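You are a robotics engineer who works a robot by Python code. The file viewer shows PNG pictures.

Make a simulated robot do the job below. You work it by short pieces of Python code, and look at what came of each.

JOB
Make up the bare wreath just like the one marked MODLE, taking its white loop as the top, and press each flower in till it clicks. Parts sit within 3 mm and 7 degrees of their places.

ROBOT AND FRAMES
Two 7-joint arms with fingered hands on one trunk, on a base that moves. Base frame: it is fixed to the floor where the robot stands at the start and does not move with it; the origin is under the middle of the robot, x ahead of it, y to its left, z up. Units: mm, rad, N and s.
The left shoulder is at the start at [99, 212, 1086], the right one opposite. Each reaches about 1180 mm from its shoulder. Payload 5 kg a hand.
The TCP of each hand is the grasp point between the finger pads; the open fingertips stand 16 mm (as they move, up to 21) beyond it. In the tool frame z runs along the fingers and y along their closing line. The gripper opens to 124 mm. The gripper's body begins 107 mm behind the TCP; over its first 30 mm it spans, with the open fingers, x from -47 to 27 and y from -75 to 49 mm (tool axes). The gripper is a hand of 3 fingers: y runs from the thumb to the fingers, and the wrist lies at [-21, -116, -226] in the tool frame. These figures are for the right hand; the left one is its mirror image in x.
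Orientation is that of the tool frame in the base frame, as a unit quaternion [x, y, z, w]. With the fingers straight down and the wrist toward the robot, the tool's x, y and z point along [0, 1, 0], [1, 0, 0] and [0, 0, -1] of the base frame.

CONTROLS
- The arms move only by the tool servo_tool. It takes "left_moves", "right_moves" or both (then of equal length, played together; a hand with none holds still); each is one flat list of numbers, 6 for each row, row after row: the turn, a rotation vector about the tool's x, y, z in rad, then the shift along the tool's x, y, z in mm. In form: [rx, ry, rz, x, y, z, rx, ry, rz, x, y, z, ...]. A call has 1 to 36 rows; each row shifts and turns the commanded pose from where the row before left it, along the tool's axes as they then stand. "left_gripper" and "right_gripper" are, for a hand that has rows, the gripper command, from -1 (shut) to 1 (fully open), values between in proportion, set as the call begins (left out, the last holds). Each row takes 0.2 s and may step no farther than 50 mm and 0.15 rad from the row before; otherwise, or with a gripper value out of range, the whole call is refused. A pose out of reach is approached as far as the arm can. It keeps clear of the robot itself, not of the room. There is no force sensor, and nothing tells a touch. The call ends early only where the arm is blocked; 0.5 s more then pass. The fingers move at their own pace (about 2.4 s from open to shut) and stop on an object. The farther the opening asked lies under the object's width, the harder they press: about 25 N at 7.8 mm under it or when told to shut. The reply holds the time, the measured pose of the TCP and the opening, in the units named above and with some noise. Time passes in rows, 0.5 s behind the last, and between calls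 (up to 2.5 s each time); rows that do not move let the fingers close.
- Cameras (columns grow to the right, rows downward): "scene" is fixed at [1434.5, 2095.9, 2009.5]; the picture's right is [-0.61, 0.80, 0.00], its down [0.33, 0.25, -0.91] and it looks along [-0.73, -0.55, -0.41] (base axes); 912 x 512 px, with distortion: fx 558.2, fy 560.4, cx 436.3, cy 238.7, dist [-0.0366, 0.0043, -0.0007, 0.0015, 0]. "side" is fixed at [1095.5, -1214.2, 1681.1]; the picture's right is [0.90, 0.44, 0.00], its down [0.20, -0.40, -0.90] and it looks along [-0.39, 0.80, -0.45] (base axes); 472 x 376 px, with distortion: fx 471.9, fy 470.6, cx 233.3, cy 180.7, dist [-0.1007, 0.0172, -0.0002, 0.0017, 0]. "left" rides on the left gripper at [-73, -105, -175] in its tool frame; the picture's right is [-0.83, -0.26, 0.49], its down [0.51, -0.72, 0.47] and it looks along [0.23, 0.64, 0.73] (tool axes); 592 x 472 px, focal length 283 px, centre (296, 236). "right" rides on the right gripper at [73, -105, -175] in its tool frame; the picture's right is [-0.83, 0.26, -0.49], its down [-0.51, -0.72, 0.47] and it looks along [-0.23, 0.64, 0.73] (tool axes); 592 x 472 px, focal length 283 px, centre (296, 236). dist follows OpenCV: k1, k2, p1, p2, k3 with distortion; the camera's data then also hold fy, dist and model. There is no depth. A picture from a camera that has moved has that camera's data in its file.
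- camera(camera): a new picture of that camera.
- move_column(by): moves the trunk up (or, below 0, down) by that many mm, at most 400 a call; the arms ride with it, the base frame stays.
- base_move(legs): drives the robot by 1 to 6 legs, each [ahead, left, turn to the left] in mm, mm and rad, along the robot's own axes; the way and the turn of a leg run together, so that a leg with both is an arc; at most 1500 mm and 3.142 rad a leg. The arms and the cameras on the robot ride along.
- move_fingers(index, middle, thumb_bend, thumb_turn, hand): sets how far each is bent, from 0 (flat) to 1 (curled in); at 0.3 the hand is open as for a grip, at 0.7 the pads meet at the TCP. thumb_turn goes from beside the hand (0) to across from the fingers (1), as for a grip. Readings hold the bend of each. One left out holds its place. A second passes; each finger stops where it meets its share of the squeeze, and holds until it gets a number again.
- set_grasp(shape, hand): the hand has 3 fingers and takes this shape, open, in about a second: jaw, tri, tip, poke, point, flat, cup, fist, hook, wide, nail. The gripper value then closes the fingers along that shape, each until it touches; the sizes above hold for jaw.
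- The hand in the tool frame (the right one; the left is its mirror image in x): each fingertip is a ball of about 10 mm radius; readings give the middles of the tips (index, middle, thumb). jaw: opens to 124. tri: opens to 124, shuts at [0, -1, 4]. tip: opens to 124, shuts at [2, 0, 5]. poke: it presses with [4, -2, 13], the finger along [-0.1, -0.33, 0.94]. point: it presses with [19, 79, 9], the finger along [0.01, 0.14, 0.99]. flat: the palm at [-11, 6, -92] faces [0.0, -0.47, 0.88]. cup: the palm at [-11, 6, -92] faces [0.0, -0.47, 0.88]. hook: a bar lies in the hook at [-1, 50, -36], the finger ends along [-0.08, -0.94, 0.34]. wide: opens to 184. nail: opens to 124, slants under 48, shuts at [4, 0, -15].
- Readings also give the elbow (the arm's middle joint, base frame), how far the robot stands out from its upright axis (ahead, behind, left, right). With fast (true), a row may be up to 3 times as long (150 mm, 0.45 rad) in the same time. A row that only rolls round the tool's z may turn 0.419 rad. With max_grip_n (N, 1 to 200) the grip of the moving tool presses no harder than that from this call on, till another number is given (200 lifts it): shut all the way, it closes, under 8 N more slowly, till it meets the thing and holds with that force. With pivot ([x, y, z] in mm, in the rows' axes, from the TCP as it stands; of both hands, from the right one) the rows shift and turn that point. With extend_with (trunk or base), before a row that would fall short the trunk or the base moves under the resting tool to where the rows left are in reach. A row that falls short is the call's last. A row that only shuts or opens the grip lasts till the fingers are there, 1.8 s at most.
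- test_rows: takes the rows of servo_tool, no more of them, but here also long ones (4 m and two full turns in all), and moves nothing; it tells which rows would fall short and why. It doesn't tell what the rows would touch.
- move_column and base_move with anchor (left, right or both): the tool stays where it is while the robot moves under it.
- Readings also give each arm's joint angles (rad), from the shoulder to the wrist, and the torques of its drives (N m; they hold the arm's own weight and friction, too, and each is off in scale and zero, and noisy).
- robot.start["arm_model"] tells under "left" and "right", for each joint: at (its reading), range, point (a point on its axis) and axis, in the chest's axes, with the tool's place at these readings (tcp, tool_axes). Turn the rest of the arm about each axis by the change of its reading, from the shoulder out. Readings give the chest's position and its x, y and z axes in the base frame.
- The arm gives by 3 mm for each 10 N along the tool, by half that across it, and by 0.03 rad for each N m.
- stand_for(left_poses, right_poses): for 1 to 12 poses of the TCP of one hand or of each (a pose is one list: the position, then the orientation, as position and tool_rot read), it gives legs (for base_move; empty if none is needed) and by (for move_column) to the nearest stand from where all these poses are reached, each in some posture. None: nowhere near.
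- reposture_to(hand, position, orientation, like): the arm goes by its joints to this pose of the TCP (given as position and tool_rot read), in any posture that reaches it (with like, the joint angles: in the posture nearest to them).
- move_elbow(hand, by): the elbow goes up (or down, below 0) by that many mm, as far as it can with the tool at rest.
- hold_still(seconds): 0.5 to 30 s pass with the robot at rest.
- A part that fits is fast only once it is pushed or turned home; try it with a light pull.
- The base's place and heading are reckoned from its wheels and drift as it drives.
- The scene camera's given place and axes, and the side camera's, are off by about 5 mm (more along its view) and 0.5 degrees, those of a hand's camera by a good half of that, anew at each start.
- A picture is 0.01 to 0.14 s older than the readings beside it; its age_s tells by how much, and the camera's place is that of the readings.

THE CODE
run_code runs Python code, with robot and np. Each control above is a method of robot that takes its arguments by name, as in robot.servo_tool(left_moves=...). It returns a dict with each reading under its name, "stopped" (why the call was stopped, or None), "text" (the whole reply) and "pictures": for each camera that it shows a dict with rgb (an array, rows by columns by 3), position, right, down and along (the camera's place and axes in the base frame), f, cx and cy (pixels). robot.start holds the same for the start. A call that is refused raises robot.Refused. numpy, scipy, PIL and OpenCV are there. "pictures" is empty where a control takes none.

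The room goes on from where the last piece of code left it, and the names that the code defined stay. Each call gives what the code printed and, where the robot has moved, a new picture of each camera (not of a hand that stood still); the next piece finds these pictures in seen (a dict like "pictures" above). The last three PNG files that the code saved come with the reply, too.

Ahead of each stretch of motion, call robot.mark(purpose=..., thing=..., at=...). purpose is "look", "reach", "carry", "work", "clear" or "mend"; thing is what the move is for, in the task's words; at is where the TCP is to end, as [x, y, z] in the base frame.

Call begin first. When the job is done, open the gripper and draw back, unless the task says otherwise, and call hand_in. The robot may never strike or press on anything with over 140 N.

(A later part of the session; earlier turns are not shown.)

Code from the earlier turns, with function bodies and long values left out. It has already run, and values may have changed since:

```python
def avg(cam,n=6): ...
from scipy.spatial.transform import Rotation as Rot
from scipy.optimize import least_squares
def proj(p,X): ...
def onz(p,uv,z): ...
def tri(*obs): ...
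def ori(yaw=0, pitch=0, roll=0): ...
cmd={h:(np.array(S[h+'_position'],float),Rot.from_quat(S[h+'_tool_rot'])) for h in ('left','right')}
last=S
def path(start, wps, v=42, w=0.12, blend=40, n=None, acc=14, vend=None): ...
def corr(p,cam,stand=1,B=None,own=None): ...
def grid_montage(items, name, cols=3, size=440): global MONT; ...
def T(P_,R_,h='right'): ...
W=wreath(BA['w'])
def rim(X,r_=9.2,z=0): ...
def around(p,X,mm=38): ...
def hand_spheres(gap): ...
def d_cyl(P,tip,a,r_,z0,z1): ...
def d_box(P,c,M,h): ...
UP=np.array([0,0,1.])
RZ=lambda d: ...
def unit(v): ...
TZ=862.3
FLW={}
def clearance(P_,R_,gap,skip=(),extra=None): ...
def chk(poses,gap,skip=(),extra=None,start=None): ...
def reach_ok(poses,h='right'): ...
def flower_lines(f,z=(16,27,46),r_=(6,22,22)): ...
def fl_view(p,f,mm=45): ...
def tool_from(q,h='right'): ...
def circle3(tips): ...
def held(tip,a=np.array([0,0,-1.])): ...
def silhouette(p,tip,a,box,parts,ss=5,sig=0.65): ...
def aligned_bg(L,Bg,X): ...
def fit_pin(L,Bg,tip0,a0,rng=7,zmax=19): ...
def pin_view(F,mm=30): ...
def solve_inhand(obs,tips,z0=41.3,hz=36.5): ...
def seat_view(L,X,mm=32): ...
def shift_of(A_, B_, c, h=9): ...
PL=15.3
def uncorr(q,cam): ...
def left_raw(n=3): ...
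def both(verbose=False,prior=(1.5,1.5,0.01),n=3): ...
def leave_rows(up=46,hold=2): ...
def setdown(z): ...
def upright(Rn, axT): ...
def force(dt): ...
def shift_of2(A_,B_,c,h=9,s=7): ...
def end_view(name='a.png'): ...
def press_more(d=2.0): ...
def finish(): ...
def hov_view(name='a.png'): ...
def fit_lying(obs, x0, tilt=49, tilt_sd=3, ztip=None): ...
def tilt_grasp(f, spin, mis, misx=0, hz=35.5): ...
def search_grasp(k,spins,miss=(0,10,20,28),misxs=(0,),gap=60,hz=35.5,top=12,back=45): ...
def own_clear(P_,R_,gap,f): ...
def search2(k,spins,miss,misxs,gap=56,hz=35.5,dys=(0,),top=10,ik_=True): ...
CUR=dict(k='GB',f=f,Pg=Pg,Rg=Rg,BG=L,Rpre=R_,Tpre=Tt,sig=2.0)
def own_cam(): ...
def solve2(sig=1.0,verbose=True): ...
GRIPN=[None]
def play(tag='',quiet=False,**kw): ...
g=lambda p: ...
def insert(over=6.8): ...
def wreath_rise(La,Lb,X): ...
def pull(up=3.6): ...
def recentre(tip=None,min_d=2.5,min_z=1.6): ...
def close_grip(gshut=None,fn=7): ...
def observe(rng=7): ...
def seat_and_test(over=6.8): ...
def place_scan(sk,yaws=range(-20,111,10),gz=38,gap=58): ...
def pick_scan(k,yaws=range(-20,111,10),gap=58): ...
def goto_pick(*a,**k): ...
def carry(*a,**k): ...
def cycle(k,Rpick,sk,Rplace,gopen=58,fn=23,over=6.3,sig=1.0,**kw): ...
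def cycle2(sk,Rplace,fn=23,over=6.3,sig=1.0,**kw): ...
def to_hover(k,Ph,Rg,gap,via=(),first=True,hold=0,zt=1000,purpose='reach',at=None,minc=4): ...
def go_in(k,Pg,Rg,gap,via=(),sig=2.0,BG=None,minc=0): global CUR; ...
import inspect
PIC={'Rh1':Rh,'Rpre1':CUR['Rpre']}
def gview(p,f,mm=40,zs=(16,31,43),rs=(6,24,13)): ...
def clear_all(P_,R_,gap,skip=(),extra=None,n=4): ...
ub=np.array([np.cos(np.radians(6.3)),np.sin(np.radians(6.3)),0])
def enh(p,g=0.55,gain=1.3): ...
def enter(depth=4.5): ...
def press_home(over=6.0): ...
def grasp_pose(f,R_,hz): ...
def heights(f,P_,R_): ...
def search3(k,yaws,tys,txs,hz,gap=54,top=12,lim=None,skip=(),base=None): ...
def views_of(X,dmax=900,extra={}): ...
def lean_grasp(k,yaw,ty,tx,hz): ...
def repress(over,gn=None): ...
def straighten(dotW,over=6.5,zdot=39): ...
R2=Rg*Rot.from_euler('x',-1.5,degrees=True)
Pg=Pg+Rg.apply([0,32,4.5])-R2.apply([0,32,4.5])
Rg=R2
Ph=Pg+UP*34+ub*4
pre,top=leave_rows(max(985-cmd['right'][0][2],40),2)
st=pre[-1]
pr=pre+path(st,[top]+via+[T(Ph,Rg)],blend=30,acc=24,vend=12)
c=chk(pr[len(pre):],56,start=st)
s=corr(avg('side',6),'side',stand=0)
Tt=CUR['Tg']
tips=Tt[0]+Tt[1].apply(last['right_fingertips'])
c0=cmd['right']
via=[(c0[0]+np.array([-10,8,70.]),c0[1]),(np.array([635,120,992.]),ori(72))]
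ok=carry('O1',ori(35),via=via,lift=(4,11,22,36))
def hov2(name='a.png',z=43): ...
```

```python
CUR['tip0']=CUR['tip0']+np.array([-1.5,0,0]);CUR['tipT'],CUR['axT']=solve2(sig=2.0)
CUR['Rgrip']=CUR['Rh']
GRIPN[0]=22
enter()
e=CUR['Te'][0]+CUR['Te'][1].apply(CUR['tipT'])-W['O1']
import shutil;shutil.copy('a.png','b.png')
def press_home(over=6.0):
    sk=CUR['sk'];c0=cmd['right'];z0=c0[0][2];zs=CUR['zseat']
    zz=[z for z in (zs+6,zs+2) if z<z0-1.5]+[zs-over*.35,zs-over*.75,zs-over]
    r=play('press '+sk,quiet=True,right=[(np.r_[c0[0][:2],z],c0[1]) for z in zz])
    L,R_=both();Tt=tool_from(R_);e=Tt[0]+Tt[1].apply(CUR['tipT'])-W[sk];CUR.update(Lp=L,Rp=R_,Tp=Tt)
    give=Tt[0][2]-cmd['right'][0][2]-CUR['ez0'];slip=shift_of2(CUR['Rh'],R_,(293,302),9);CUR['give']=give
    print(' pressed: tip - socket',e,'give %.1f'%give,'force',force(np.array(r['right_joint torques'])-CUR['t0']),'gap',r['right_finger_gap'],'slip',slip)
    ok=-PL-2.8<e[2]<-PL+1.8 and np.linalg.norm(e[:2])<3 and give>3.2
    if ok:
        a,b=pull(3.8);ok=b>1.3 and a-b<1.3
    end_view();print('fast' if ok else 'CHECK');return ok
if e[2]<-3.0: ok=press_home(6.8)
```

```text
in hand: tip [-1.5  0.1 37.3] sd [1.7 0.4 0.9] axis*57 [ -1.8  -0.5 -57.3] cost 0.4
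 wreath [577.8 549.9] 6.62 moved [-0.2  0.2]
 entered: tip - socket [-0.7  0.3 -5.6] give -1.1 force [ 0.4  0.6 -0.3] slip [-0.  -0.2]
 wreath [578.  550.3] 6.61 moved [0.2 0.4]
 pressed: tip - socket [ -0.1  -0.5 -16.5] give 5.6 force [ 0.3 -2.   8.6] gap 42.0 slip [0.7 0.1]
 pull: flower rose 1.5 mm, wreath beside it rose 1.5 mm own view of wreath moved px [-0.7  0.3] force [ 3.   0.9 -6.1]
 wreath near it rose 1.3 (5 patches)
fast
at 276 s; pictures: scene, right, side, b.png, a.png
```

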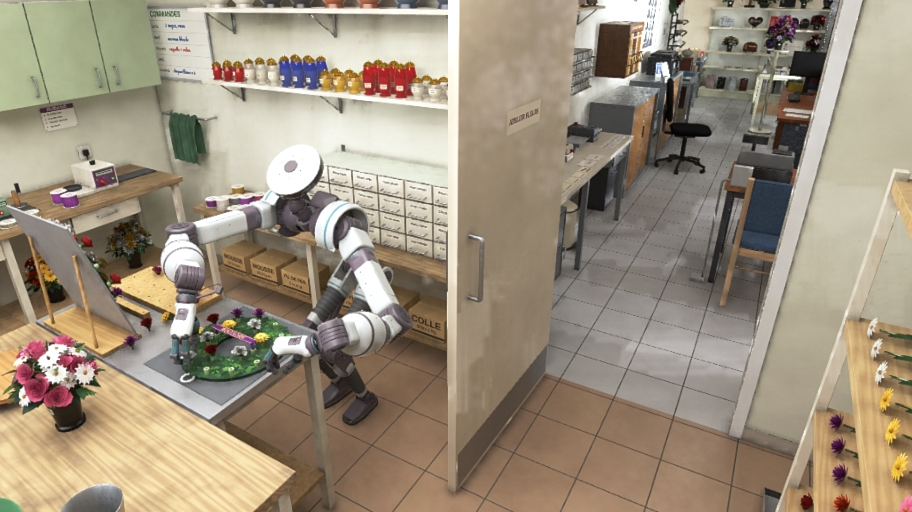

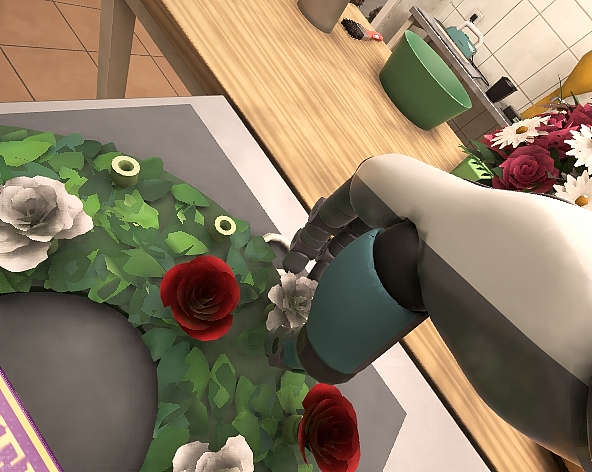

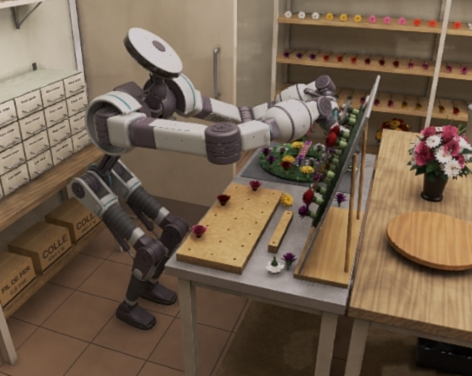

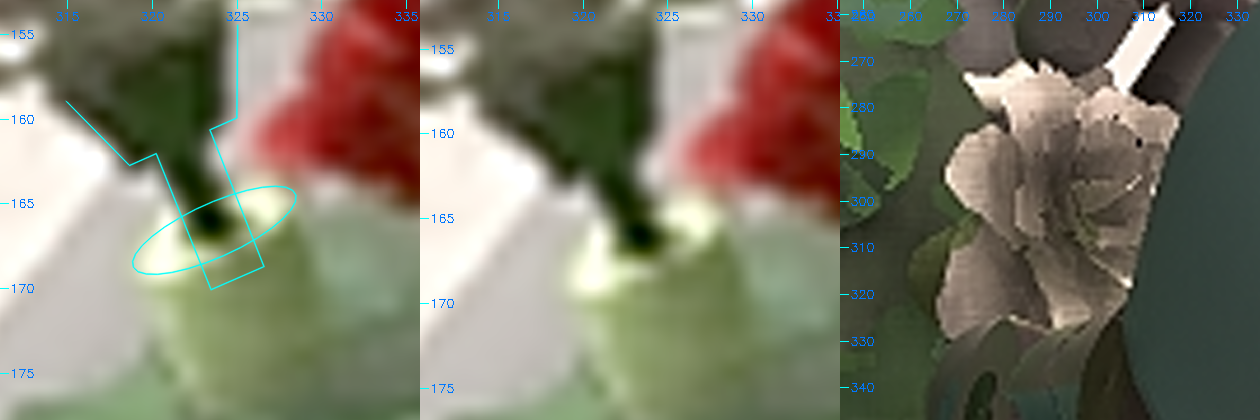

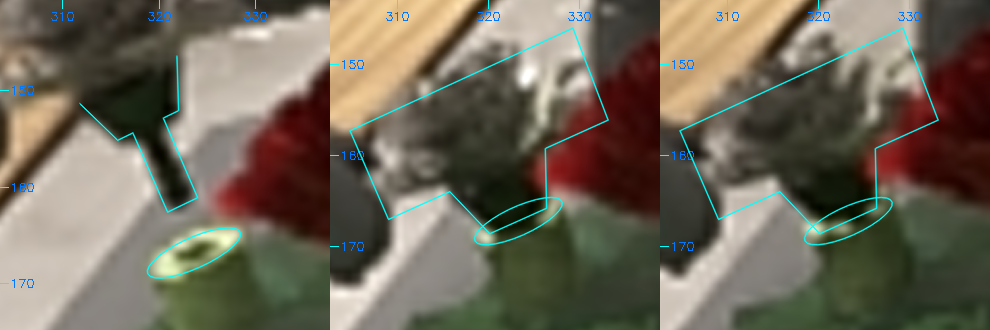

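```python
PIC['O1h']=CUR['Rh'];PIC['LBG']=CUR['BG']
for k in('RA','PA'):
    f=FLW[k];print(k)
    V=views_of(f['tip']+UP*20,dmax=800)
    V={n:p for n,p in V.items() if 'raw' in p}
    print(list(V))
    grid_montage([around(enh(p,.7,1.2),f['tip']+UP*22,36)+(proj(p,[f['tip'],f['tip']+UP*15.3,f['tip']+UP*44]),) for p in V.values()],k+'.png',cols=5,size=280)
```

```text
RA
   p [ 634. -110. 1092.] d 377 [395. 185.] dir [0.2, 0.81, -0.55] True
   l0 [ 520.  425. 1329.] d 538 [553. 204.] dir [0.36, -0.43, -0.83] False
   R_ [ 557.  504. 1112.] d 416 [417. 290.] dir [0.37, -0.75, -0.55] True
   r2 [ 259.  365. 1226.] d 594 [223. 299.] dir [0.76, -0.29, -0.58] False
   r3 [ 570.  157. 1143.] d 299 [289. 464.] dir [0.47, 0.12, -0.87] False
   r6 [ 452.  626. 1125.] d 560 [514. 378.] dir [0.46, -0.77, -0.43] False
   Rp [ 459.  625. 1100.] d 544 [531. 386.] dir [0.46, -0.79, -0.4] False
   Ra [ 488.   -8. 1089.] d 366 [364. 217.] dir [0.61, 0.55, -0.57] True
   Rp_ [ 650. -195. 1087.] d 445 [390. 148.] dir [0.14, 0.88, -0.46] True
   R2p [ 438.  452. 1114.] d 441 [440. 311.] dir [0.62, -0.58, -0.53] True
   R3p [ 435.  450. 1093.] d 431 [452. 304.] dir [0.64, -0.59, -0.49] True
   LREF [ 455.  933. 1051.] d 800 [392. 105.] dir [0.32, -0.92, -0.21] True
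   Rg_ [ 374.  308. 1156.] d 449 [388. 281.] dir [0.75, -0.25, -0.61] True
   Rh [ 651. -195. 1120.] d 460 [380. 166.] dir [0.13, 0.85, -0.52] True
   Rnow [ 566.  521. 1079.] d 408 [418. 288.] dir [0.36, -0.8, -0.48] False
   Ra1 [ 633. -115. 1122.] d 399 [384. 200.] dir [0.2, 0.77, -0.6] False
   GCh [ 638. -109. 1129.] d 398 [379. 205.] dir [0.18, 0.76, -0.62] True
   YAh [ 607.  -68. 1091.] d 351 [306. 199.] dir [0.3, 0.75, -0.59] True
   YAgrip [ 617.  -66. 1053.] d 325 [322. 179.] dir [0.29, 0.8, -0.52] True
['p', 'R_', 'Ra', 'Rp_', 'R2p', 'R3p', 'LREF', 'Rg_', 'Rh', 'GCh', 'YAh', 'YAgrip']
PA
   p [ 634. -110. 1092.] d 456 [463. 184.] dir [0.37, 0.81, -0.46] True
   l0 [ 520.  425. 1329.] d 556 [467. 188.] dir [0.51, -0.3, -0.8] False
   r0 [ 581.  -26. 1301.] d 553 [ 13. 157.] dir [0.4, 0.51, -0.76] False
   R_ [ 557.  504. 1112.] d 418 [372. 220.] dir [0.59, -0.59, -0.55] True
   l2 [ 388.  722. 1329.] d 767 [586.  47.] dir [0.54, -0.61, -0.58] False
   r2 [ 259.  365. 1226.] d 654 [197. 262.] dir [0.83, -0.17, -0.53] False
   l3 [ 456.  934. 1051.] d 780 [349. 125.] dir [0.45, -0.87, -0.22] False
   r3 [ 570.  157. 1143.] d 364 [386. 440.] dir [0.64, 0.27, -0.72] False
   r4 [ 569.  156. 1088.] d 328 [437. 449.] dir [0.72, 0.31, -0.63] False
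   r6 [ 452.  626. 1125.] d 565 [480. 302.] dir [0.62, -0.65, -0.43] False
   Rp [ 459.  625. 1100.] d 549 [493. 306.] dir [0.63, -0.67, -0.4] False
   Ra [ 488.   -8. 1089.] d 462 [404. 199.] dir [0.68, 0.58, -0.45] True
   Rd [ 456.  385. 1162.] d 465 [438. 439.] dir [0.75, -0.27, -0.6] True
   Rp_ [ 650. -195. 1087.] d 520 [450. 148.] dir [0.3, 0.87, -0.39] True
   r4c [ 570.  162. 1088.] d 326 [437. 457.] dir [0.72, 0.29, -0.63] False
   R1p [ 447.  279. 1152.] d 448 [444. 423.] dir [0.8, -0.05, -0.6] True
   R2p [ 438.  452. 1114.] d 475 [414. 239.] dir [0.77, -0.41, -0.49] True
   R3p [ 435.  450. 1093.] d 467 [424. 231.] dir [0.79, -0.41, -0.45] True
   Rg_ [ 374.  308. 1156.] d 512 [383. 223.] dir [0.84, -0.1, -0.53] True
   Rh [ 651. -195. 1120.] d 533 [438. 164.] dir [0.29, 0.85, -0.45] True
   Rnow [ 566.  521. 1079.] d 406 [376. 213.] dir [0.59, -0.65, -0.48] False
   Ra1 [ 633. -115. 1122.] d 475 [448. 197.] dir [0.36, 0.78, -0.51] False
   GCh [ 638. -109. 1129.] d 472 [443. 202.] dir [0.35, 0.78, -0.52] True
   YAh [ 607.  -68. 1091.] d 434 [361. 213.] dir [0.45, 0.75, -0.48] True
   YAgrip [ 617.  -66. 1053.] d 411 [378. 198.] dir [0.46, 0.79, -0.41] True
['p', 'R_', 'Ra', 'Rd', 'Rp_', 'R1p', 'R2p', 'R3p', 'Rg_', 'Rh', 'GCh', 'YAh', 'YAgrip']
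at 276 s; pictures: RA.png, PA.png
```

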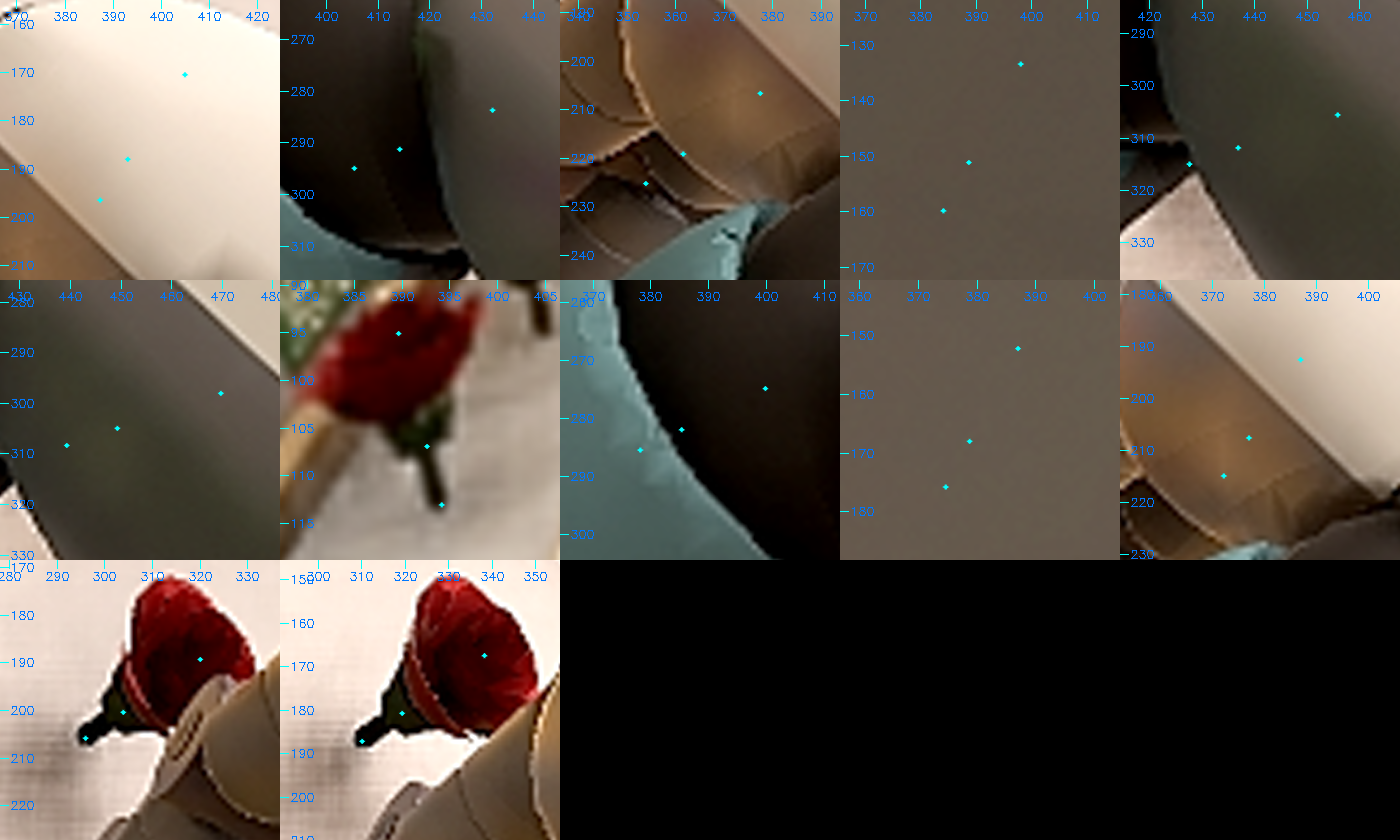

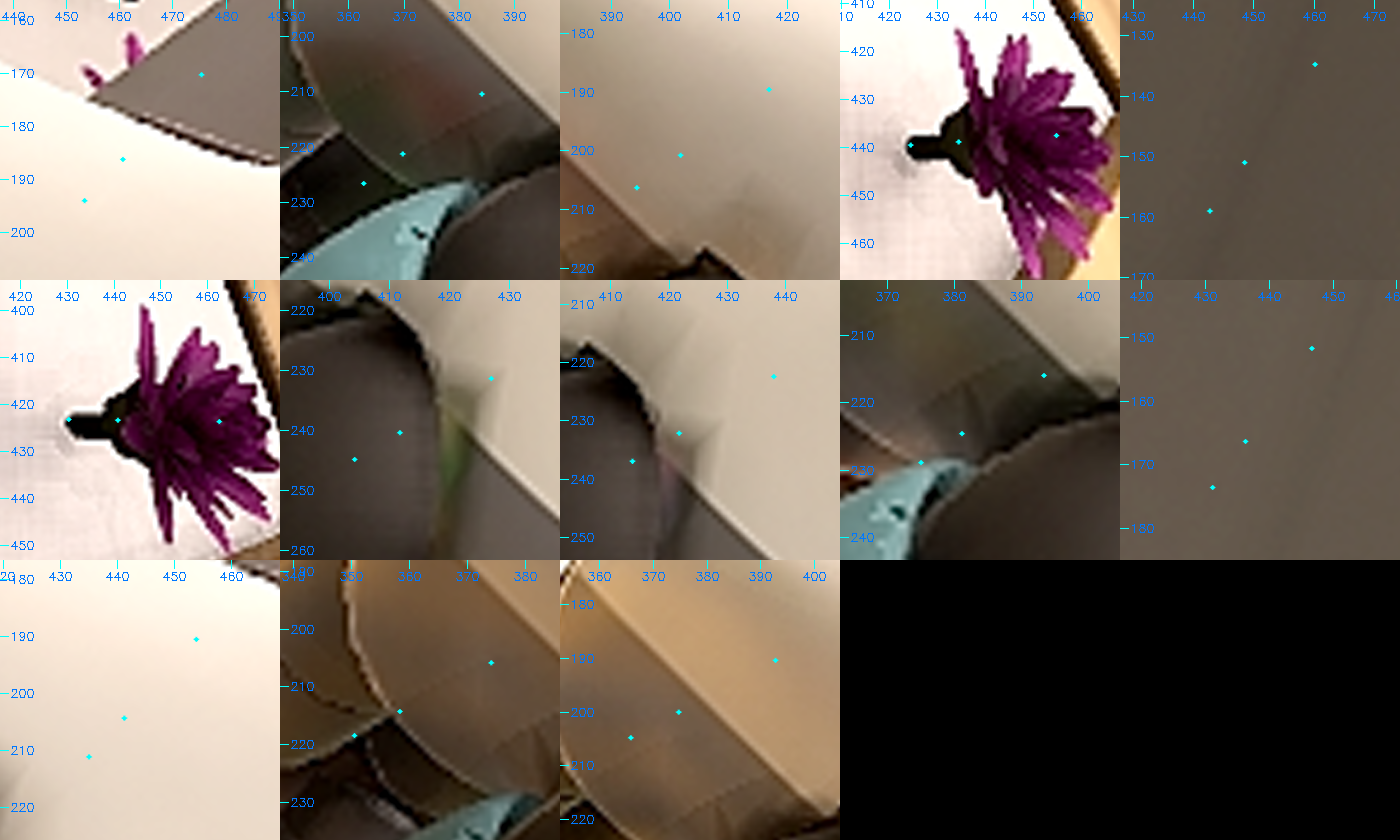

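```python
def grasp_pose(f,R_,hz):
    return f['tip']+f['ax']*hz-R_.apply([-4.6,1.8,4.5])
print('RA');o=search3('RA',range(20,91,10),(-16,-12,-8,0),(0,),34,gap=56,top=8)
RA_=FLW.pop('RA')
print('YL');o=search3('YL',range(0,360,15),range(-16,17,4),(-4,0,4),28.3,gap=54,lim=7.5,top=10)
print('PA');o=search3('PA',range(-90,181,10),range(-24,25,6),(-8,-4,0,4,8),31.5,gap=54,lim=11,top=10)
FLW['RA']=RA_
```

```text
RA
(22.6, 'table', 90, -8, 0, [32.0, 36.0, 34.4]) tilt 8 ik 0.0 mg 0.75
(21.8, 'table', 90, -12, 0, [31.2, 36.8, 34.2]) tilt 12 ik 0.0 mg 0.75
(21.0, 'easel foot', 80, -16, 0, [30.3, 37.7, 33.9]) tilt 16 ik 0.0 mg 0.78
(21.0, 'table', 90, -16, 0, [30.3, 37.7, 33.9]) tilt 16 ik 0.0 mg 0.75
(20.3, 'easel foot', 80, -12, 0, [31.2, 36.8, 34.2]) tilt 12 ik 0.0 mg 0.79
(19.7, 'easel foot', 80, -8, 0, [32.0, 36.0, 34.4]) tilt 8 ik 0.0 mg 0.79
(17.0, 'easel foot', 70, -16, 0, [30.3, 37.7, 33.9]) tilt 16 ik 0.0 mg 0.80
(16.3, 'easel foot', 70, -12, 0, [31.2, 36.8, 34.2]) tilt 12 ik 0.0 mg 0.81
YL
(-3.5, 'rack', 45, -12, 0, [25.5, 31.1, 28.5]) tilt 38 ik 0.0 mg 0.74
(-3.7, 'rack', 45, -16, 0, [24.6, 32.0, 28.2]) tilt 34 ik 0.0 mg 0.74
(-4.1, 'table', 45, -8, 0, [26.3, 30.3, 28.7]) tilt 41 ik 0.0 mg 0.68
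(-5.2, 'rack', 45, 0, -4, [29.6, 30.2, 26.4]) tilt 48 ik 0.0 mg 0.53
(-5.4, 'model', 45, -12, 4, [24.6, 30.2, 32.0]) tilt 39 ik 0.0 mg 0.66
(-5.6, 'rack', 45, -4, -4, [28.4, 30.8, 25.8]) tilt 44 ik 0.0 mg 0.60
(-5.6, 'model', 45, 4, -4, [30.2, 29.1, 26.4]) tilt 52 ik 0.0 mg 0.48
(-5.6, 'rack', 75, -16, 0, [24.6, 32.0, 28.2]) tilt 33 ik 0.0 mg 0.46
(-6.1, 'rack', 45, -8, -4, [27.3, 31.3, 25.3]) tilt 40 ik 0.0 mg 0.68
(-6.1, 'model', 45, -4, 0, [27.2, 29.4, 29.0]) tilt 45 ik 0.0 mg 0.61
PA
(19.3, 'table', 10, -12, 0, [28.7, 34.3, 31.7]) tilt 12 ik 0.0 mg 0.68
(19.3, 'table', 20, -12, 0, [28.7, 34.3, 31.7]) tilt 12 ik 0.0 mg 0.70
(18.4, 'table', 180, 18, -4, [35.0, 28.0, 29.3]) tilt 18 ik 74.0 mg 0.02
(18.3, 'easel', 180, 12, -4, [34.0, 29.4, 29.0]) tilt 13 ik 67.6 mg 0.02
(18.2, 'table', 0, -18, 0, [27.4, 35.6, 31.3]) tilt 18 ik 0.0 mg 0.59
(18.2, 'table', 10, -18, 0, [27.4, 35.6, 31.3]) tilt 18 ik 0.0 mg 0.66
(18.2, 'table', 20, -18, 0, [27.4, 35.6, 31.3]) tilt 18 ik 0.0 mg 0.69
(18.1, 'table', 10, -12, 4, [27.8, 33.4, 35.2]) tilt 13 ik 0.0 mg 0.66
(18.1, 'table', 20, -12, 4, [27.8, 33.4, 35.2]) tilt 13 ik 0.0 mg 0.68
(18.1, 'table', 180, 18, 0, [35.1, 27.9, 33.5]) tilt 18 ik 59.0 mg 0.02
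at 276 s; pictures: none, as the robot has not moved
```

```python
Pg,Rg=lean_grasp('RA',70,-12,0,34)
Ph=Pg+np.array([-6,2,44.])
via=[(np.array([690,270,988.]),Rg)]
pre,top=leave_rows(max(985-cmd['right'][0][2],40),2);st=pre[-1]
pr=pre+path(st,[top]+via+[T(Ph,Rg)],blend=30,acc=24,vend=12)
c=chk(pr[len(pre):],58,start=st);print(len(pr),c)
if c[0]>8:
    finish()
    res=to_hover('RA',Ph,Rg,58,via=via,hold=2,zt=985,at=Pg)
    if res:
        Lh,Rh=res;f=FLW['RA']
        grid_montage([around(enh(p,.7,1.2),f['tip']+UP*22,36)+(proj(p,[f['tip'],f['tip']+UP*15.3,f['tip']+UP*44]),proj(p,flower_lines(f,(44,),(20,))[0])) for p in (Rh,Lh)],'a.png',cols=2,size=500)
```

```text
16 (25.6, 'RA', 11)
RA rows 16 leave (20.9, 'O2', 1) clear (14.7, 'O1', 0) True flower px [[251.0, 317.0], [274.0, 311.0]]
right at [699.9 196.1 944.2] err [-1.   0.  -0.7] rot err(base,deg) [0.1, -0.15, 0.09] gap 57.4 t 281.6 stopped None
[340.0, -221.0, 1084.1] [2.154, 0.763, -1.335, 1.67, 1.592, -1.1, -0.394]
 wreath [577.7 550.4] 6.87 moved [-0.3  0.1]
at 282 s; pictures: scene, right, side, a.png
```

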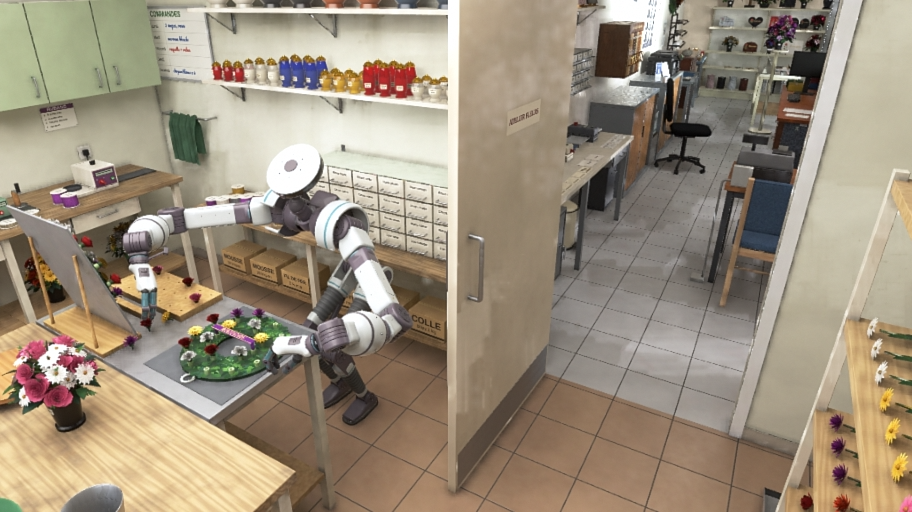

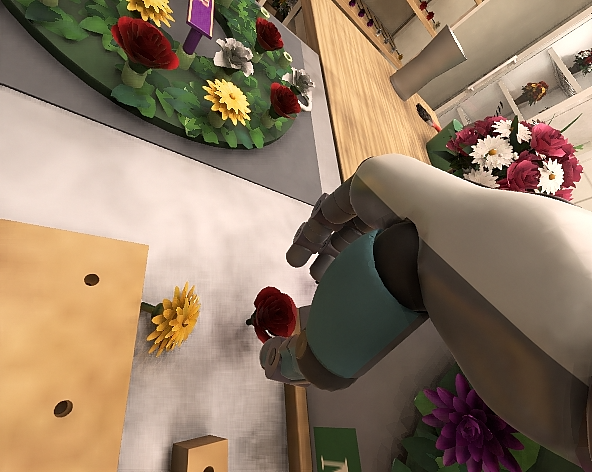

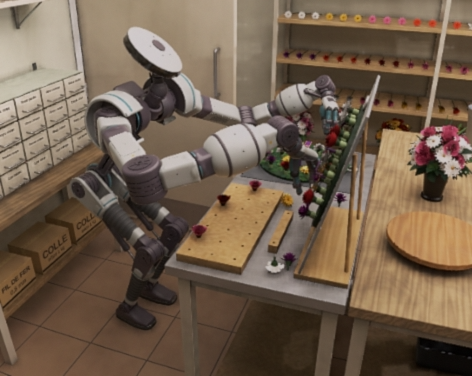

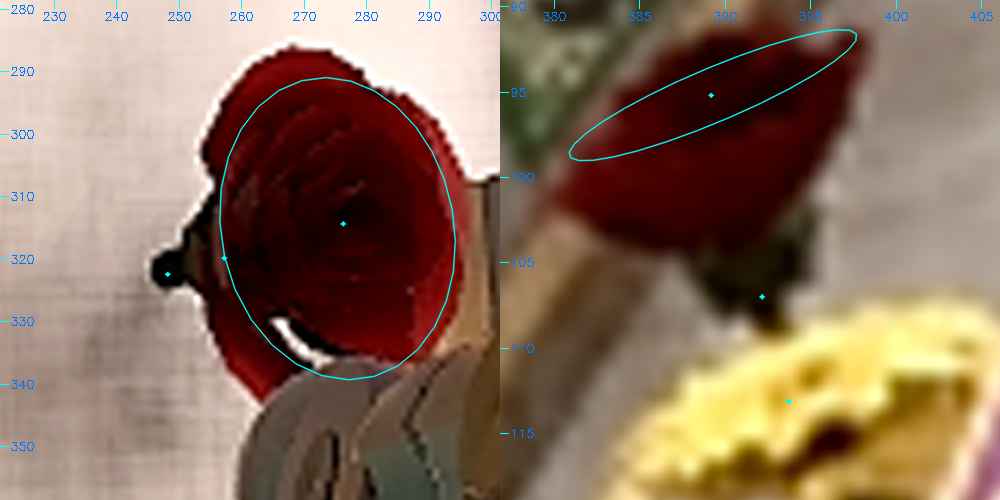

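```python
PIC['RAh']=Rh
X=onz(Rh,(248.1,321.7),TZ+1);print(X);FLW['RA']['tip'][:2]=0.5*(FLW['RA']['tip'][:2]+X[:2])
Pg,Rg=lean_grasp('RA',70,-12,0,34)
ok=go_in('RA',Pg,Rg,58,sig=1.3,minc=4)
if ok:
    recentre(min_d=2.2,min_z=2.5)
    ok=close_grip(fn=10);print(ok)
    f=dict(tip=CUR['Tg'][0]+CUR['Tg'][1].apply(CUR['tipT']),ax=CUR['Tg'][1].apply(CUR['axT']))
    grid_montage([(enh(CUR['Rpre']),(292,303),42),(enh(CUR['Rgrip']),(292,303),42,proj(CUR['Rgrip'],[f['tip'],f['tip']+f['ax']*44]))],'a.png',cols=2,size=500)
```

```text
[710.5 194.7 863.3]
4 (16.6, 'easel foot', 3) [16.0, 6.8, 6.1, 5.9]
 wreath [577.3 550.2] 6.86 moved [-0.4 -0.1]
off [ 0.5  0.5 -0.4] finger heights [30.5 36.1 33.4] [[7.8, 39.1, 5.6], [-15.9, 39.3, 5.0], [0.6, -39.9, 4.2]]
 wreath [577.3 550.2] 6.85 moved [ 0. -0.]
 gap 43.8 circle [-3.7 -0.4] 33.4 tip in tool [ 2.8  1.  37.8] tips [[7.9, 30.9, 5.2], [-16.6, 30.4, 5.2], [-0.8, -33.6, 4.0]] t 284.0
 in hand: tip [ 2.9  0.7 37.8] sd [1.2 1.1 1.3] axis*57 [-11.7  -1.7 -56.1] cost 0.3
 finger heights on flower [30.9 36.  33.8]
True
at 284 s; pictures: scene, right, side, a.png
```

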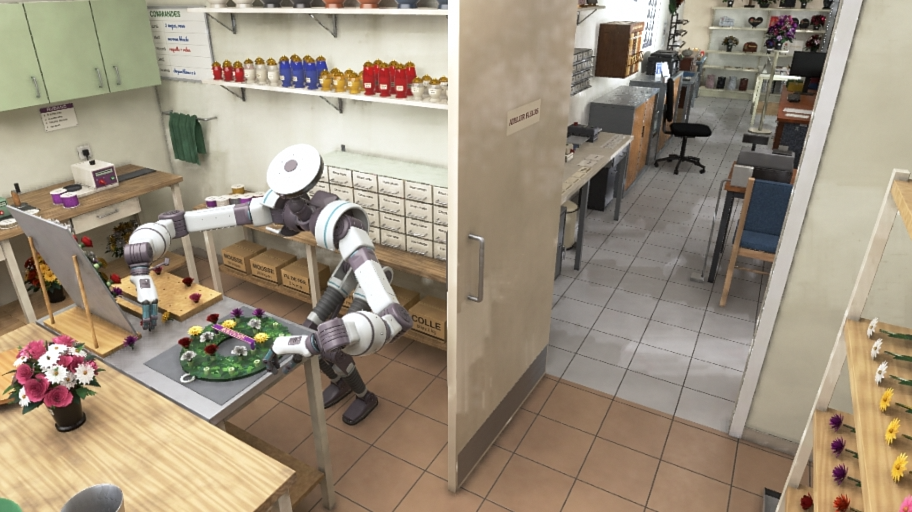

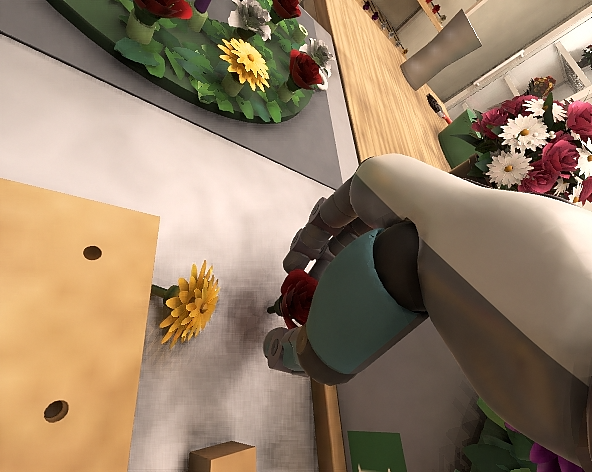

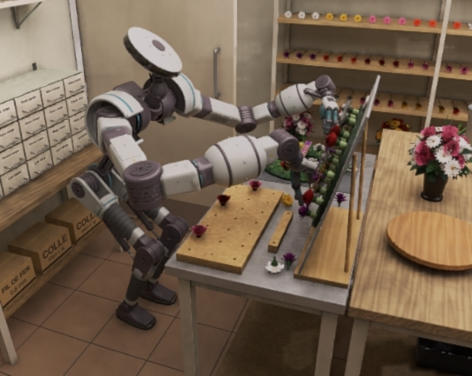

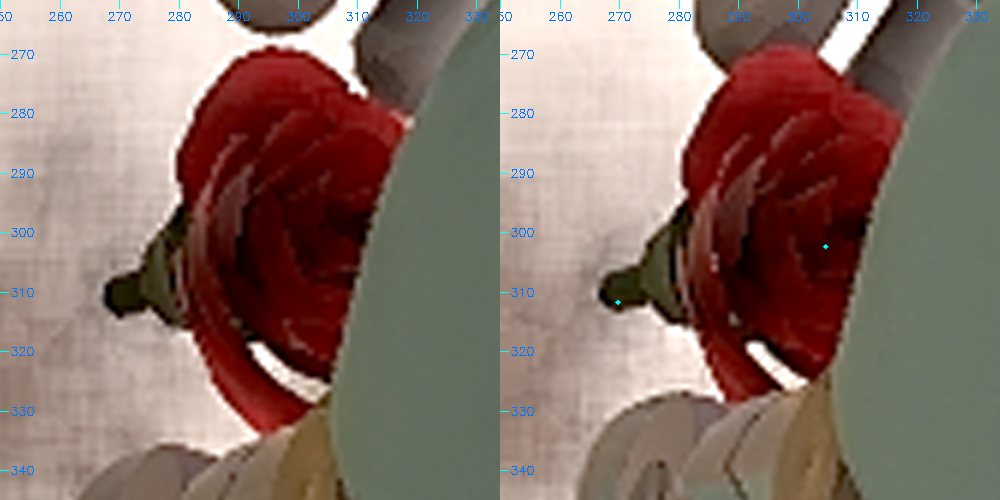

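```python
src=inspect.getsource(solve2).replace("tips=np.array(last['right_fingertips']);","tips=np.array(last['right_fingertips'])+[0,2.0,0];")
exec(src)
CUR['own']=[(np.array([270,310.3]),1.5,0.8)]
CUR['tipT'],CUR['axT']=solve2(sig=1.0);CUR['sig']=1.0
c0=cmd['right']
GRIPN[0]=20
ok=carry('O9',ori(32),via=[(c0[0]+np.array([-12,10,80.]),c0[1])],lift=(4,13,27))
print(ok)
if 'Th' in CUR: hov2()
```

```text
in hand: tip [ 3.5  1.2 38. ] sd [0.6 0.6 1.1] axis*57 [-12.    0.6 -56. ] cost 0.6
O9 rows 21 clear (22.1, 'ribbon', 8) True
right at [512.5 701.8 937.5] err [-1.   0.4 -0.8] rot err(base,deg) [0.03, -0.22, 0.2] gap 39.7 t 288.6 stopped None
 gap 39.7 elbow [422.5, 217.6, 1166.6] q [2.391, -0.208, -1.576, 1.496, 1.07, -1.443, 1.126]
 wreath [576.8 549.8] 6.84 moved [-0.6 -0.4]
 pin fit [-1.9 -2.7  2.8] q 0.56 visible 19 head shift px [1.1 4.8]
 in hand: tip [ 2.8  2.7 41.3] sd [0.5 0.3 0.6] axis*57 [-18.4  -1.9 -54.2] cost 11.0
 tip - socket [ 0.5 -0.1  4.7] axis*57 [ 1.3 -7.  56.9]
False
at 289 s; pictures: scene, right, side, a.png
```

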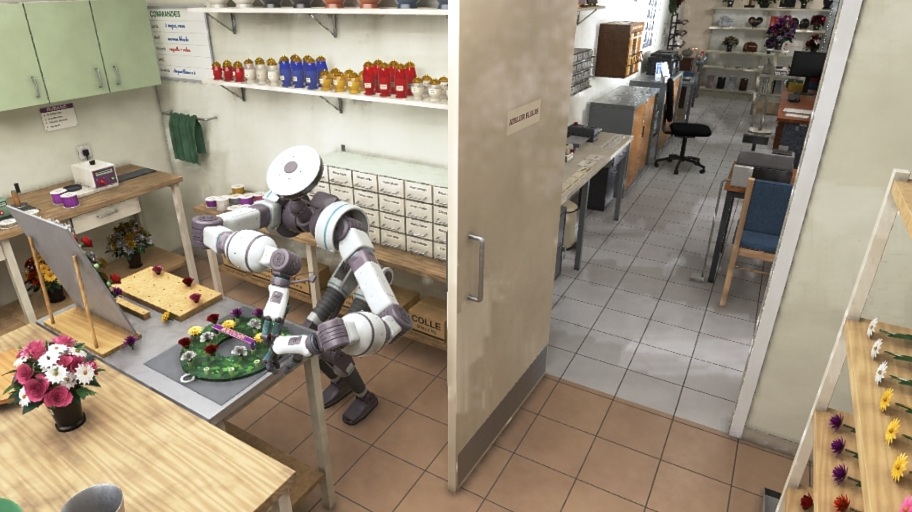

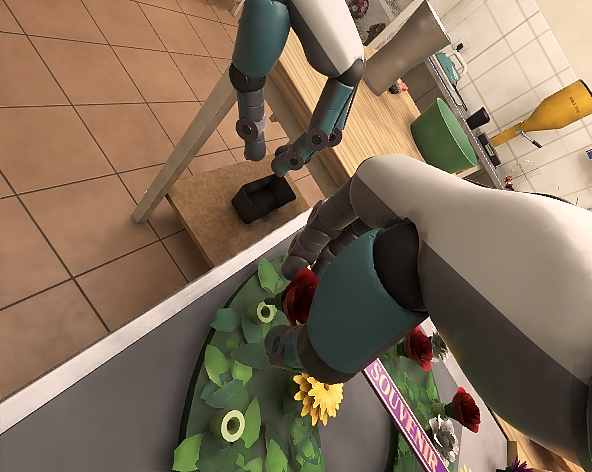

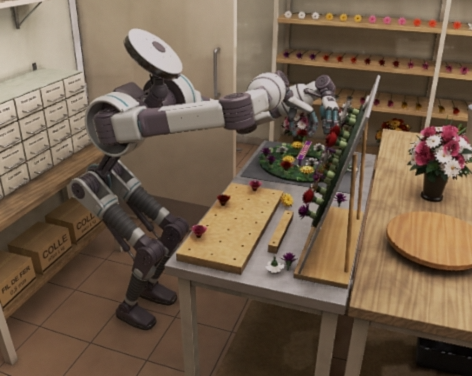

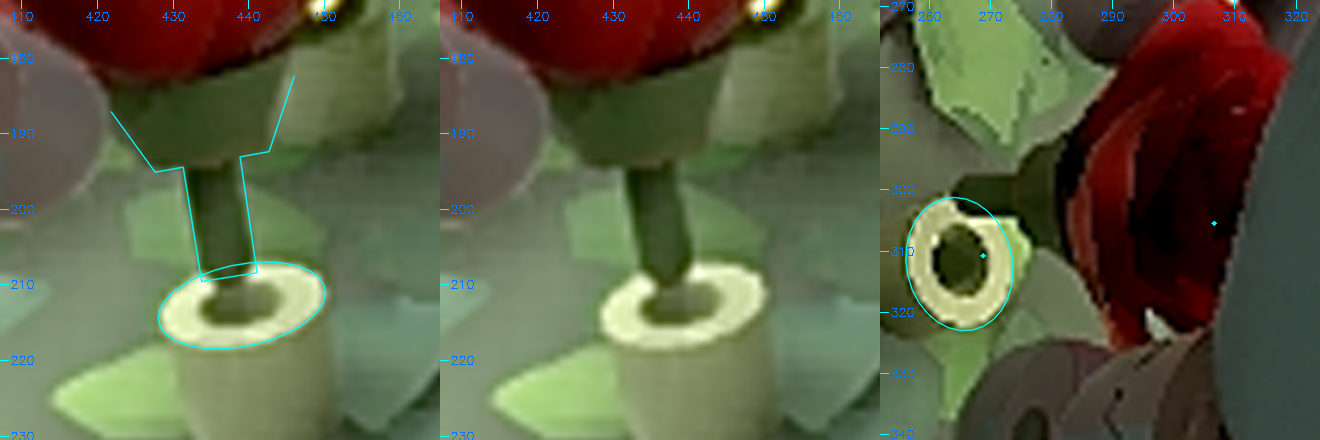

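```python
print(last['right_fingertips'],last['right_finger_gap'])
L,R_=both(n=6)
grid_montage([(enh(L),(435,180),42),(enh(R_),(288,302),34),(enh(CUR['Rgrip']),(288,302),34)],'a.png',cols=3,size=520)
print(shift_of2(CUR['Rh'],R_,(290,302),12))
print(tri((L,(437.6,208.3)),(R_,(266.3,301)))[0]-W['O9'])
```

```text
[[8.6, 25.7, 3.8], [-16.3, 32.6, 5.1], [0.7, -32.1, 3.1]] 39.7
 wreath [576.8 549.8] 6.84 moved [-0.  0.]
[-0.  0.]
[-2.   8.9 10.7]
at 289 s; pictures: a.png
```

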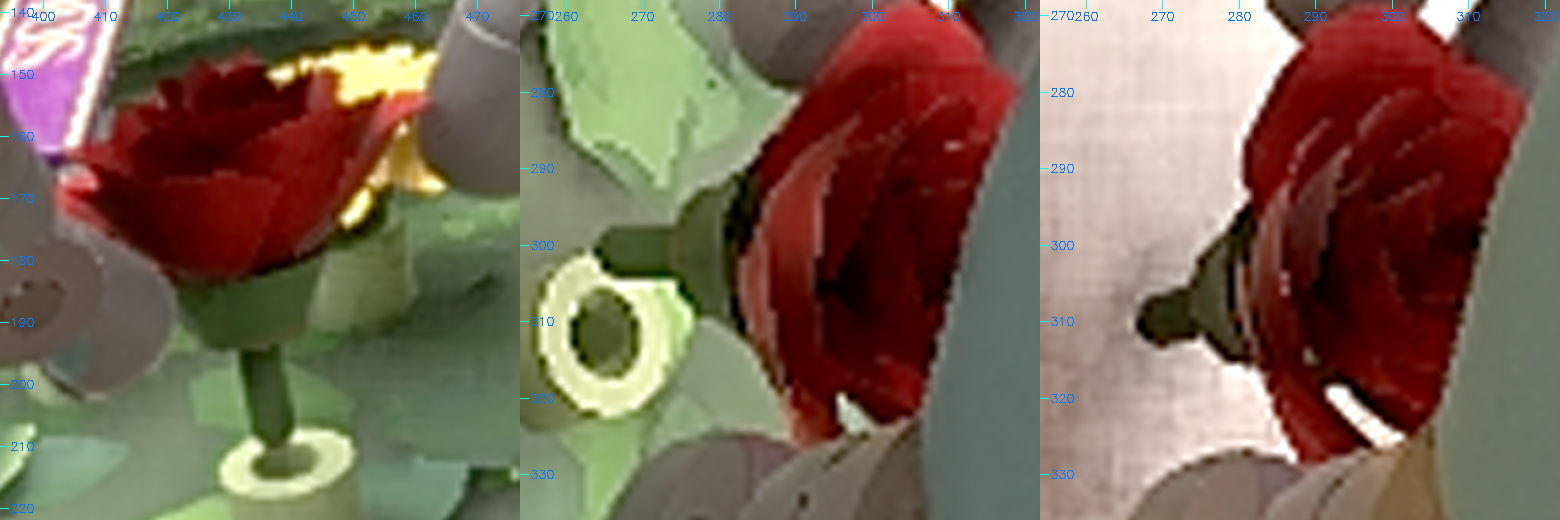

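```python
def fit_pose(obs,tip0,ax0,tips=None,use=(0,1,2),rad=32.8):
    b1=unit(np.cross(ax0,[0.3,1,0.2]));b2=np.cross(ax0,b1)
    def un(x): return x[:3],unit(ax0+b1*x[3]+b2*x[4])
    def res(x):
        t,a=un(x);r_=[np.concatenate([(proj(p,t+a*z)-np.array(uv))/s for p,uv,z,s in obs])]
        if tips is not None:
            v=tips[list(use)]-t;r_.append((np.linalg.norm(v-np.outer(v@a,a),axis=1)-rad)/1.0)
        return np.concatenate(r_)
    s=least_squares(res,np.r_[tip0,0,0]);t,a=un(s.x);sd=np.sqrt(np.diag(np.linalg.inv(s.jac.T@s.jac)))
    print('tip',t,'axis*57',a*57.3,'sd',sd[:3],sd[3:]*57,'res',s.fun)
    if tips is not None: v=tips-t;print(' finger heights',v@a,'radii',np.linalg.norm(v-np.outer(v@a,a),axis=1))
    return t,a
Tt=tool_from(R_);tips=Tt[0]+Tt[1].apply(np.array(last['right_fingertips'])+[0,2,0])
obs=[(L,(437.4,207.0),2.5,.5),(R_,(267,301),2.5,.6),(L,(435,192),15.3,.8),(R_,(277.5,301.3),15.3,1.0),(L,(432.4,180.5),24.5,1.3),(R_,(284,300.5),24.5,1.5)]
t,a=fit_pose(obs,W['O9']+[-2,9,10],UP,tips,use=(1,2))
print(t-W['O9'])
f=dict(tip=t,ax=a)
def cal_view(p,f,mm=40,zs=(0,15.3,24.5,44),rs=(2.8,6,10,21)):
    return around(p,f['tip']+f['ax']*22,mm)+tuple(proj(p,l) for l in flower_lines(f,zs,rs))
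grid_montage([cal_view(enh(L),f),cal_view(enh(R_),f),cal_view(enh(CUR['Rgrip']),dict(tip=FLW.get('RA',CUR['f'])['tip'],ax=UP))],'a.png',cols=3,size=520)
```

```text
tip [514.9 707.4 902.6] axis*57 [  2.8 -13.9  55.5] sd [0.4 0.6 0.5] [2.2 2.7] res [ 0.3 -0.5 -0.2 -0.  -0.1  1.1  0.9 -0.5  0.4  1.6  2.1  0.1  1.5  0.3]
 finger heights [26.9 36.  35.3] radii [26.7 34.3 33.1]
[-2.5  9.5  9.7]
at 289 s; pictures: a.png
```

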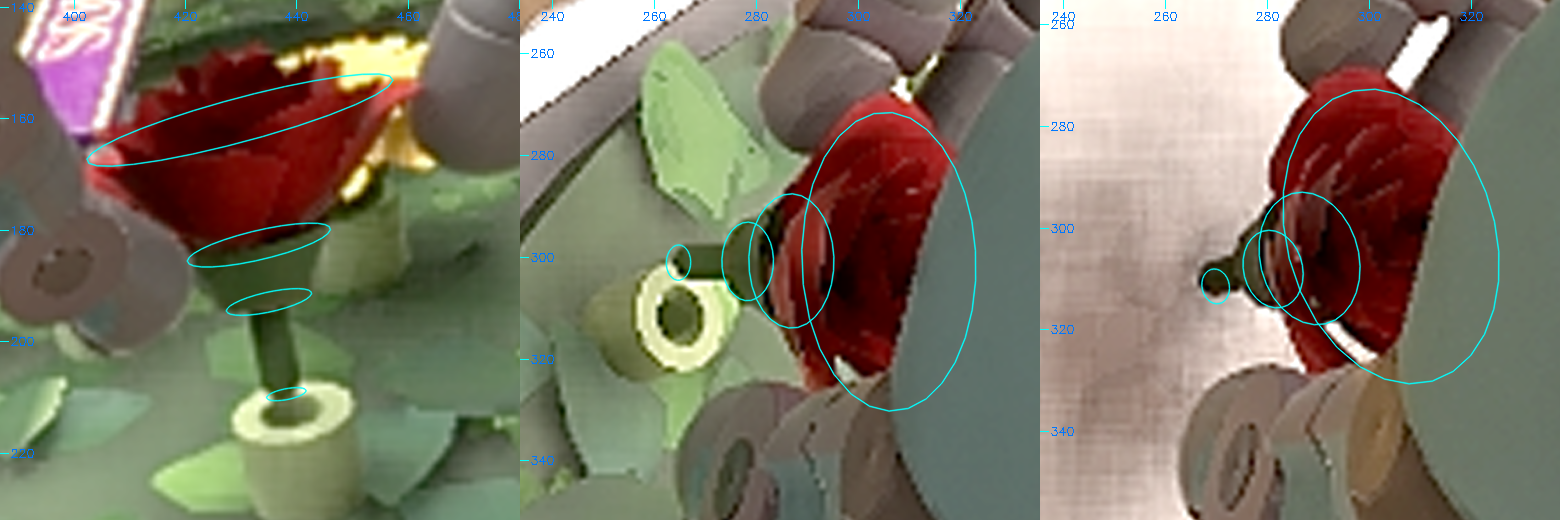

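```python
def set_inhand(t,a,L,R_):
    Tt=tool_from(R_);CUR.update(tipT=Tt[1].inv().apply(t-Tt[0]),axT=Tt[1].inv().apply(a),Th=Tt,Lh=L,Rh=R_)
    CUR['tip0'],CUR['ax0']=CUR['tipT'].copy(),CUR['axT'].copy();CUR['obs']=[];CUR['own']=[]
def rehover(h=5.5,go=True):
    sk=CUR['sk'];Tt=CUR['Th'];c0=cmd['right'];tw=Tt[0]+Tt[1].apply(CUR['tipT'])
    Q=upright(Tt[1],CUR['axT'])*Tt[1].inv();P1=c0[0]+(W[sk]+UP*h+Q.apply(Tt[0]-tw)-Tt[0])
    pr=path(c0,[(P1,Q*c0[1])],v=14,w=0.09,acc=7,vend=4);c=chk(pr,42,skip=('sockets',));ok=reach_ok(pr);print(len(pr),c,ok,np.degrees(Q.magnitude()))
    if not(ok and go and c[0]>3): return False
    play('straighten',right=pr);L,R_=both(n=5);Tt=tool_from(R_);CUR.update(Th=Tt,Lh=L,Rprev=CUR['Rh'],Rh=R_)
    f=dict(tip=Tt[0]+Tt[1].apply(CUR['tipT']),ax=Tt[1].apply(CUR['axT']));print(f['tip']-W[sk],f['ax']*57.3,'slip',shift_of2(CUR['Rprev'],R_,(290,302),12),last['right_fingertips'])
    grid_montage([cal_view(enh(L),f)+(proj(L,rim(W[sk])),),cal_view(enh(R_),f)+(proj(R_,rim(W[sk])),)],'a.png',cols=2,size=520);return True
set_inhand(t,a,L,R_)
robot.mark(purpose='mend',thing='red flower',at=(W['O9']+UP*45).tolist())
rehover()
```

```text
5 (33.7, 'I6', 4) True 14.376851205709622
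right at [514.6 702.  935.5] err [0.4 1.1 1.2] rot err(base,deg) [-0.08, -0.36, -0.25] gap 39.7 t 290.0 stopped None
 wreath [577.4 550.6] 6.84 moved [0.6 0.8]
[ 0.7 -0.6  5. ] [ 0.   0.1 57.3] slip [-0. -0.] [[8.6, 25.7, 3.8], [-16.3, 32.6, 5.1], [0.7, -32.1, 3.1]]
at 290 s; pictures: scene, right, side, a.png
```

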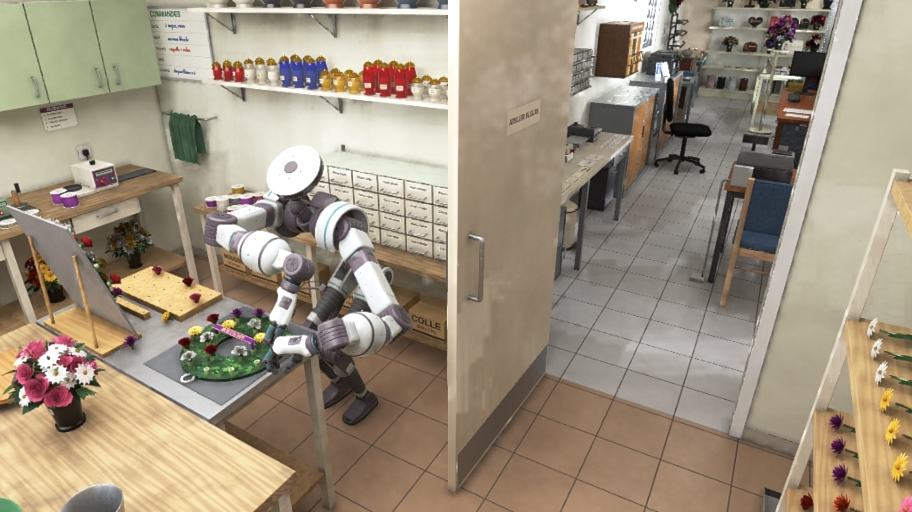

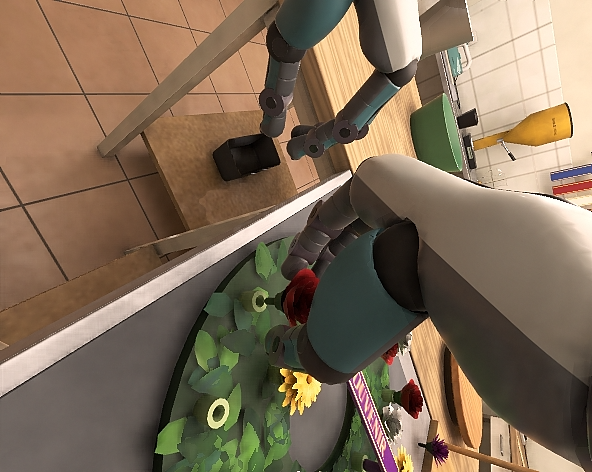

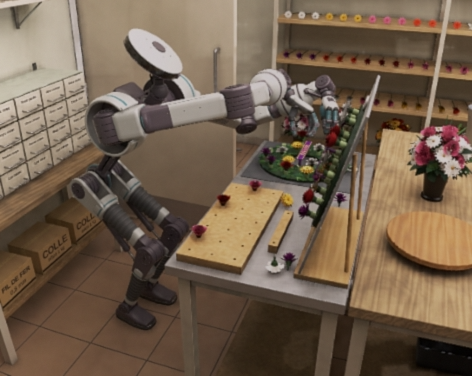

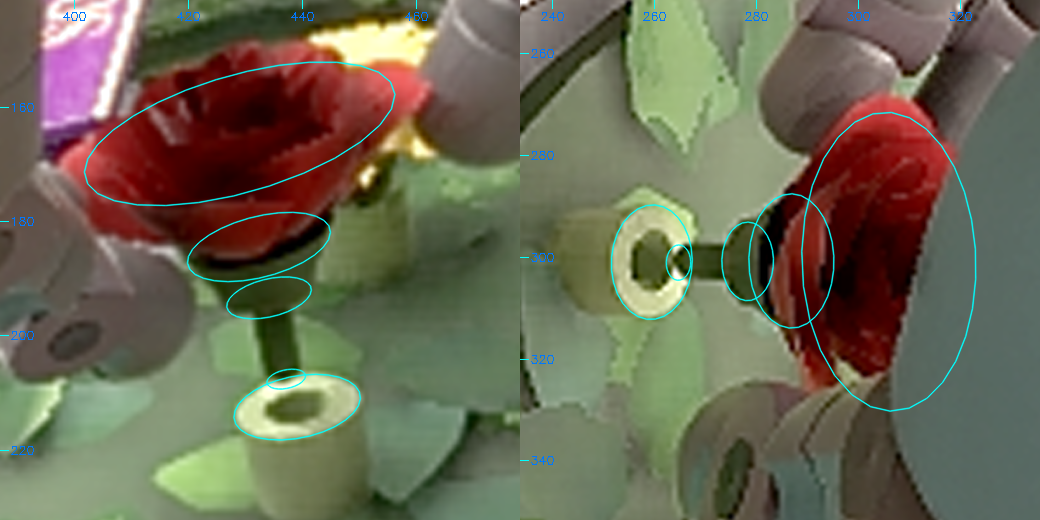

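```python
enter()
e=CUR['Te'][0]+CUR['Te'][1].apply(CUR['tipT'])-W['O9']
shutil.copy('a.png','b.png')
if e[2]<-3.0: ok=press_home(6.0)
print(last['right_fingertips'])
```

```text
wreath [577.4 550.5] 6.83 moved [ 0.  -0.1]
 entered: tip - socket [-0.2  0.8 -4. ] give 0.5 force [ 1.3 -0.7  0.5] slip [0.  0.2]
 wreath [577.6 550.6] 6.87 moved [0.2 0. ]
 pressed: tip - socket [ -0.5   0.5 -16.6] give 4.7 force [ 1.6  0.  12.3] gap 40.0 slip [ 1.1 -0.2]
 pull: flower rose 4.5 mm, wreath beside it rose 3.5 mm own view of wreath moved px [-1.7 -0.5] force [ 2.6 -0.1 -4.4]
 wreath near it rose 4.1 (4 patches)
fast
[[9.1, 26.6, 5.4], [-14.6, 30.9, 5.1], [0.7, -31.0, 3.7]]
at 294 s; pictures: scene, right, side, b.png, a.png
```

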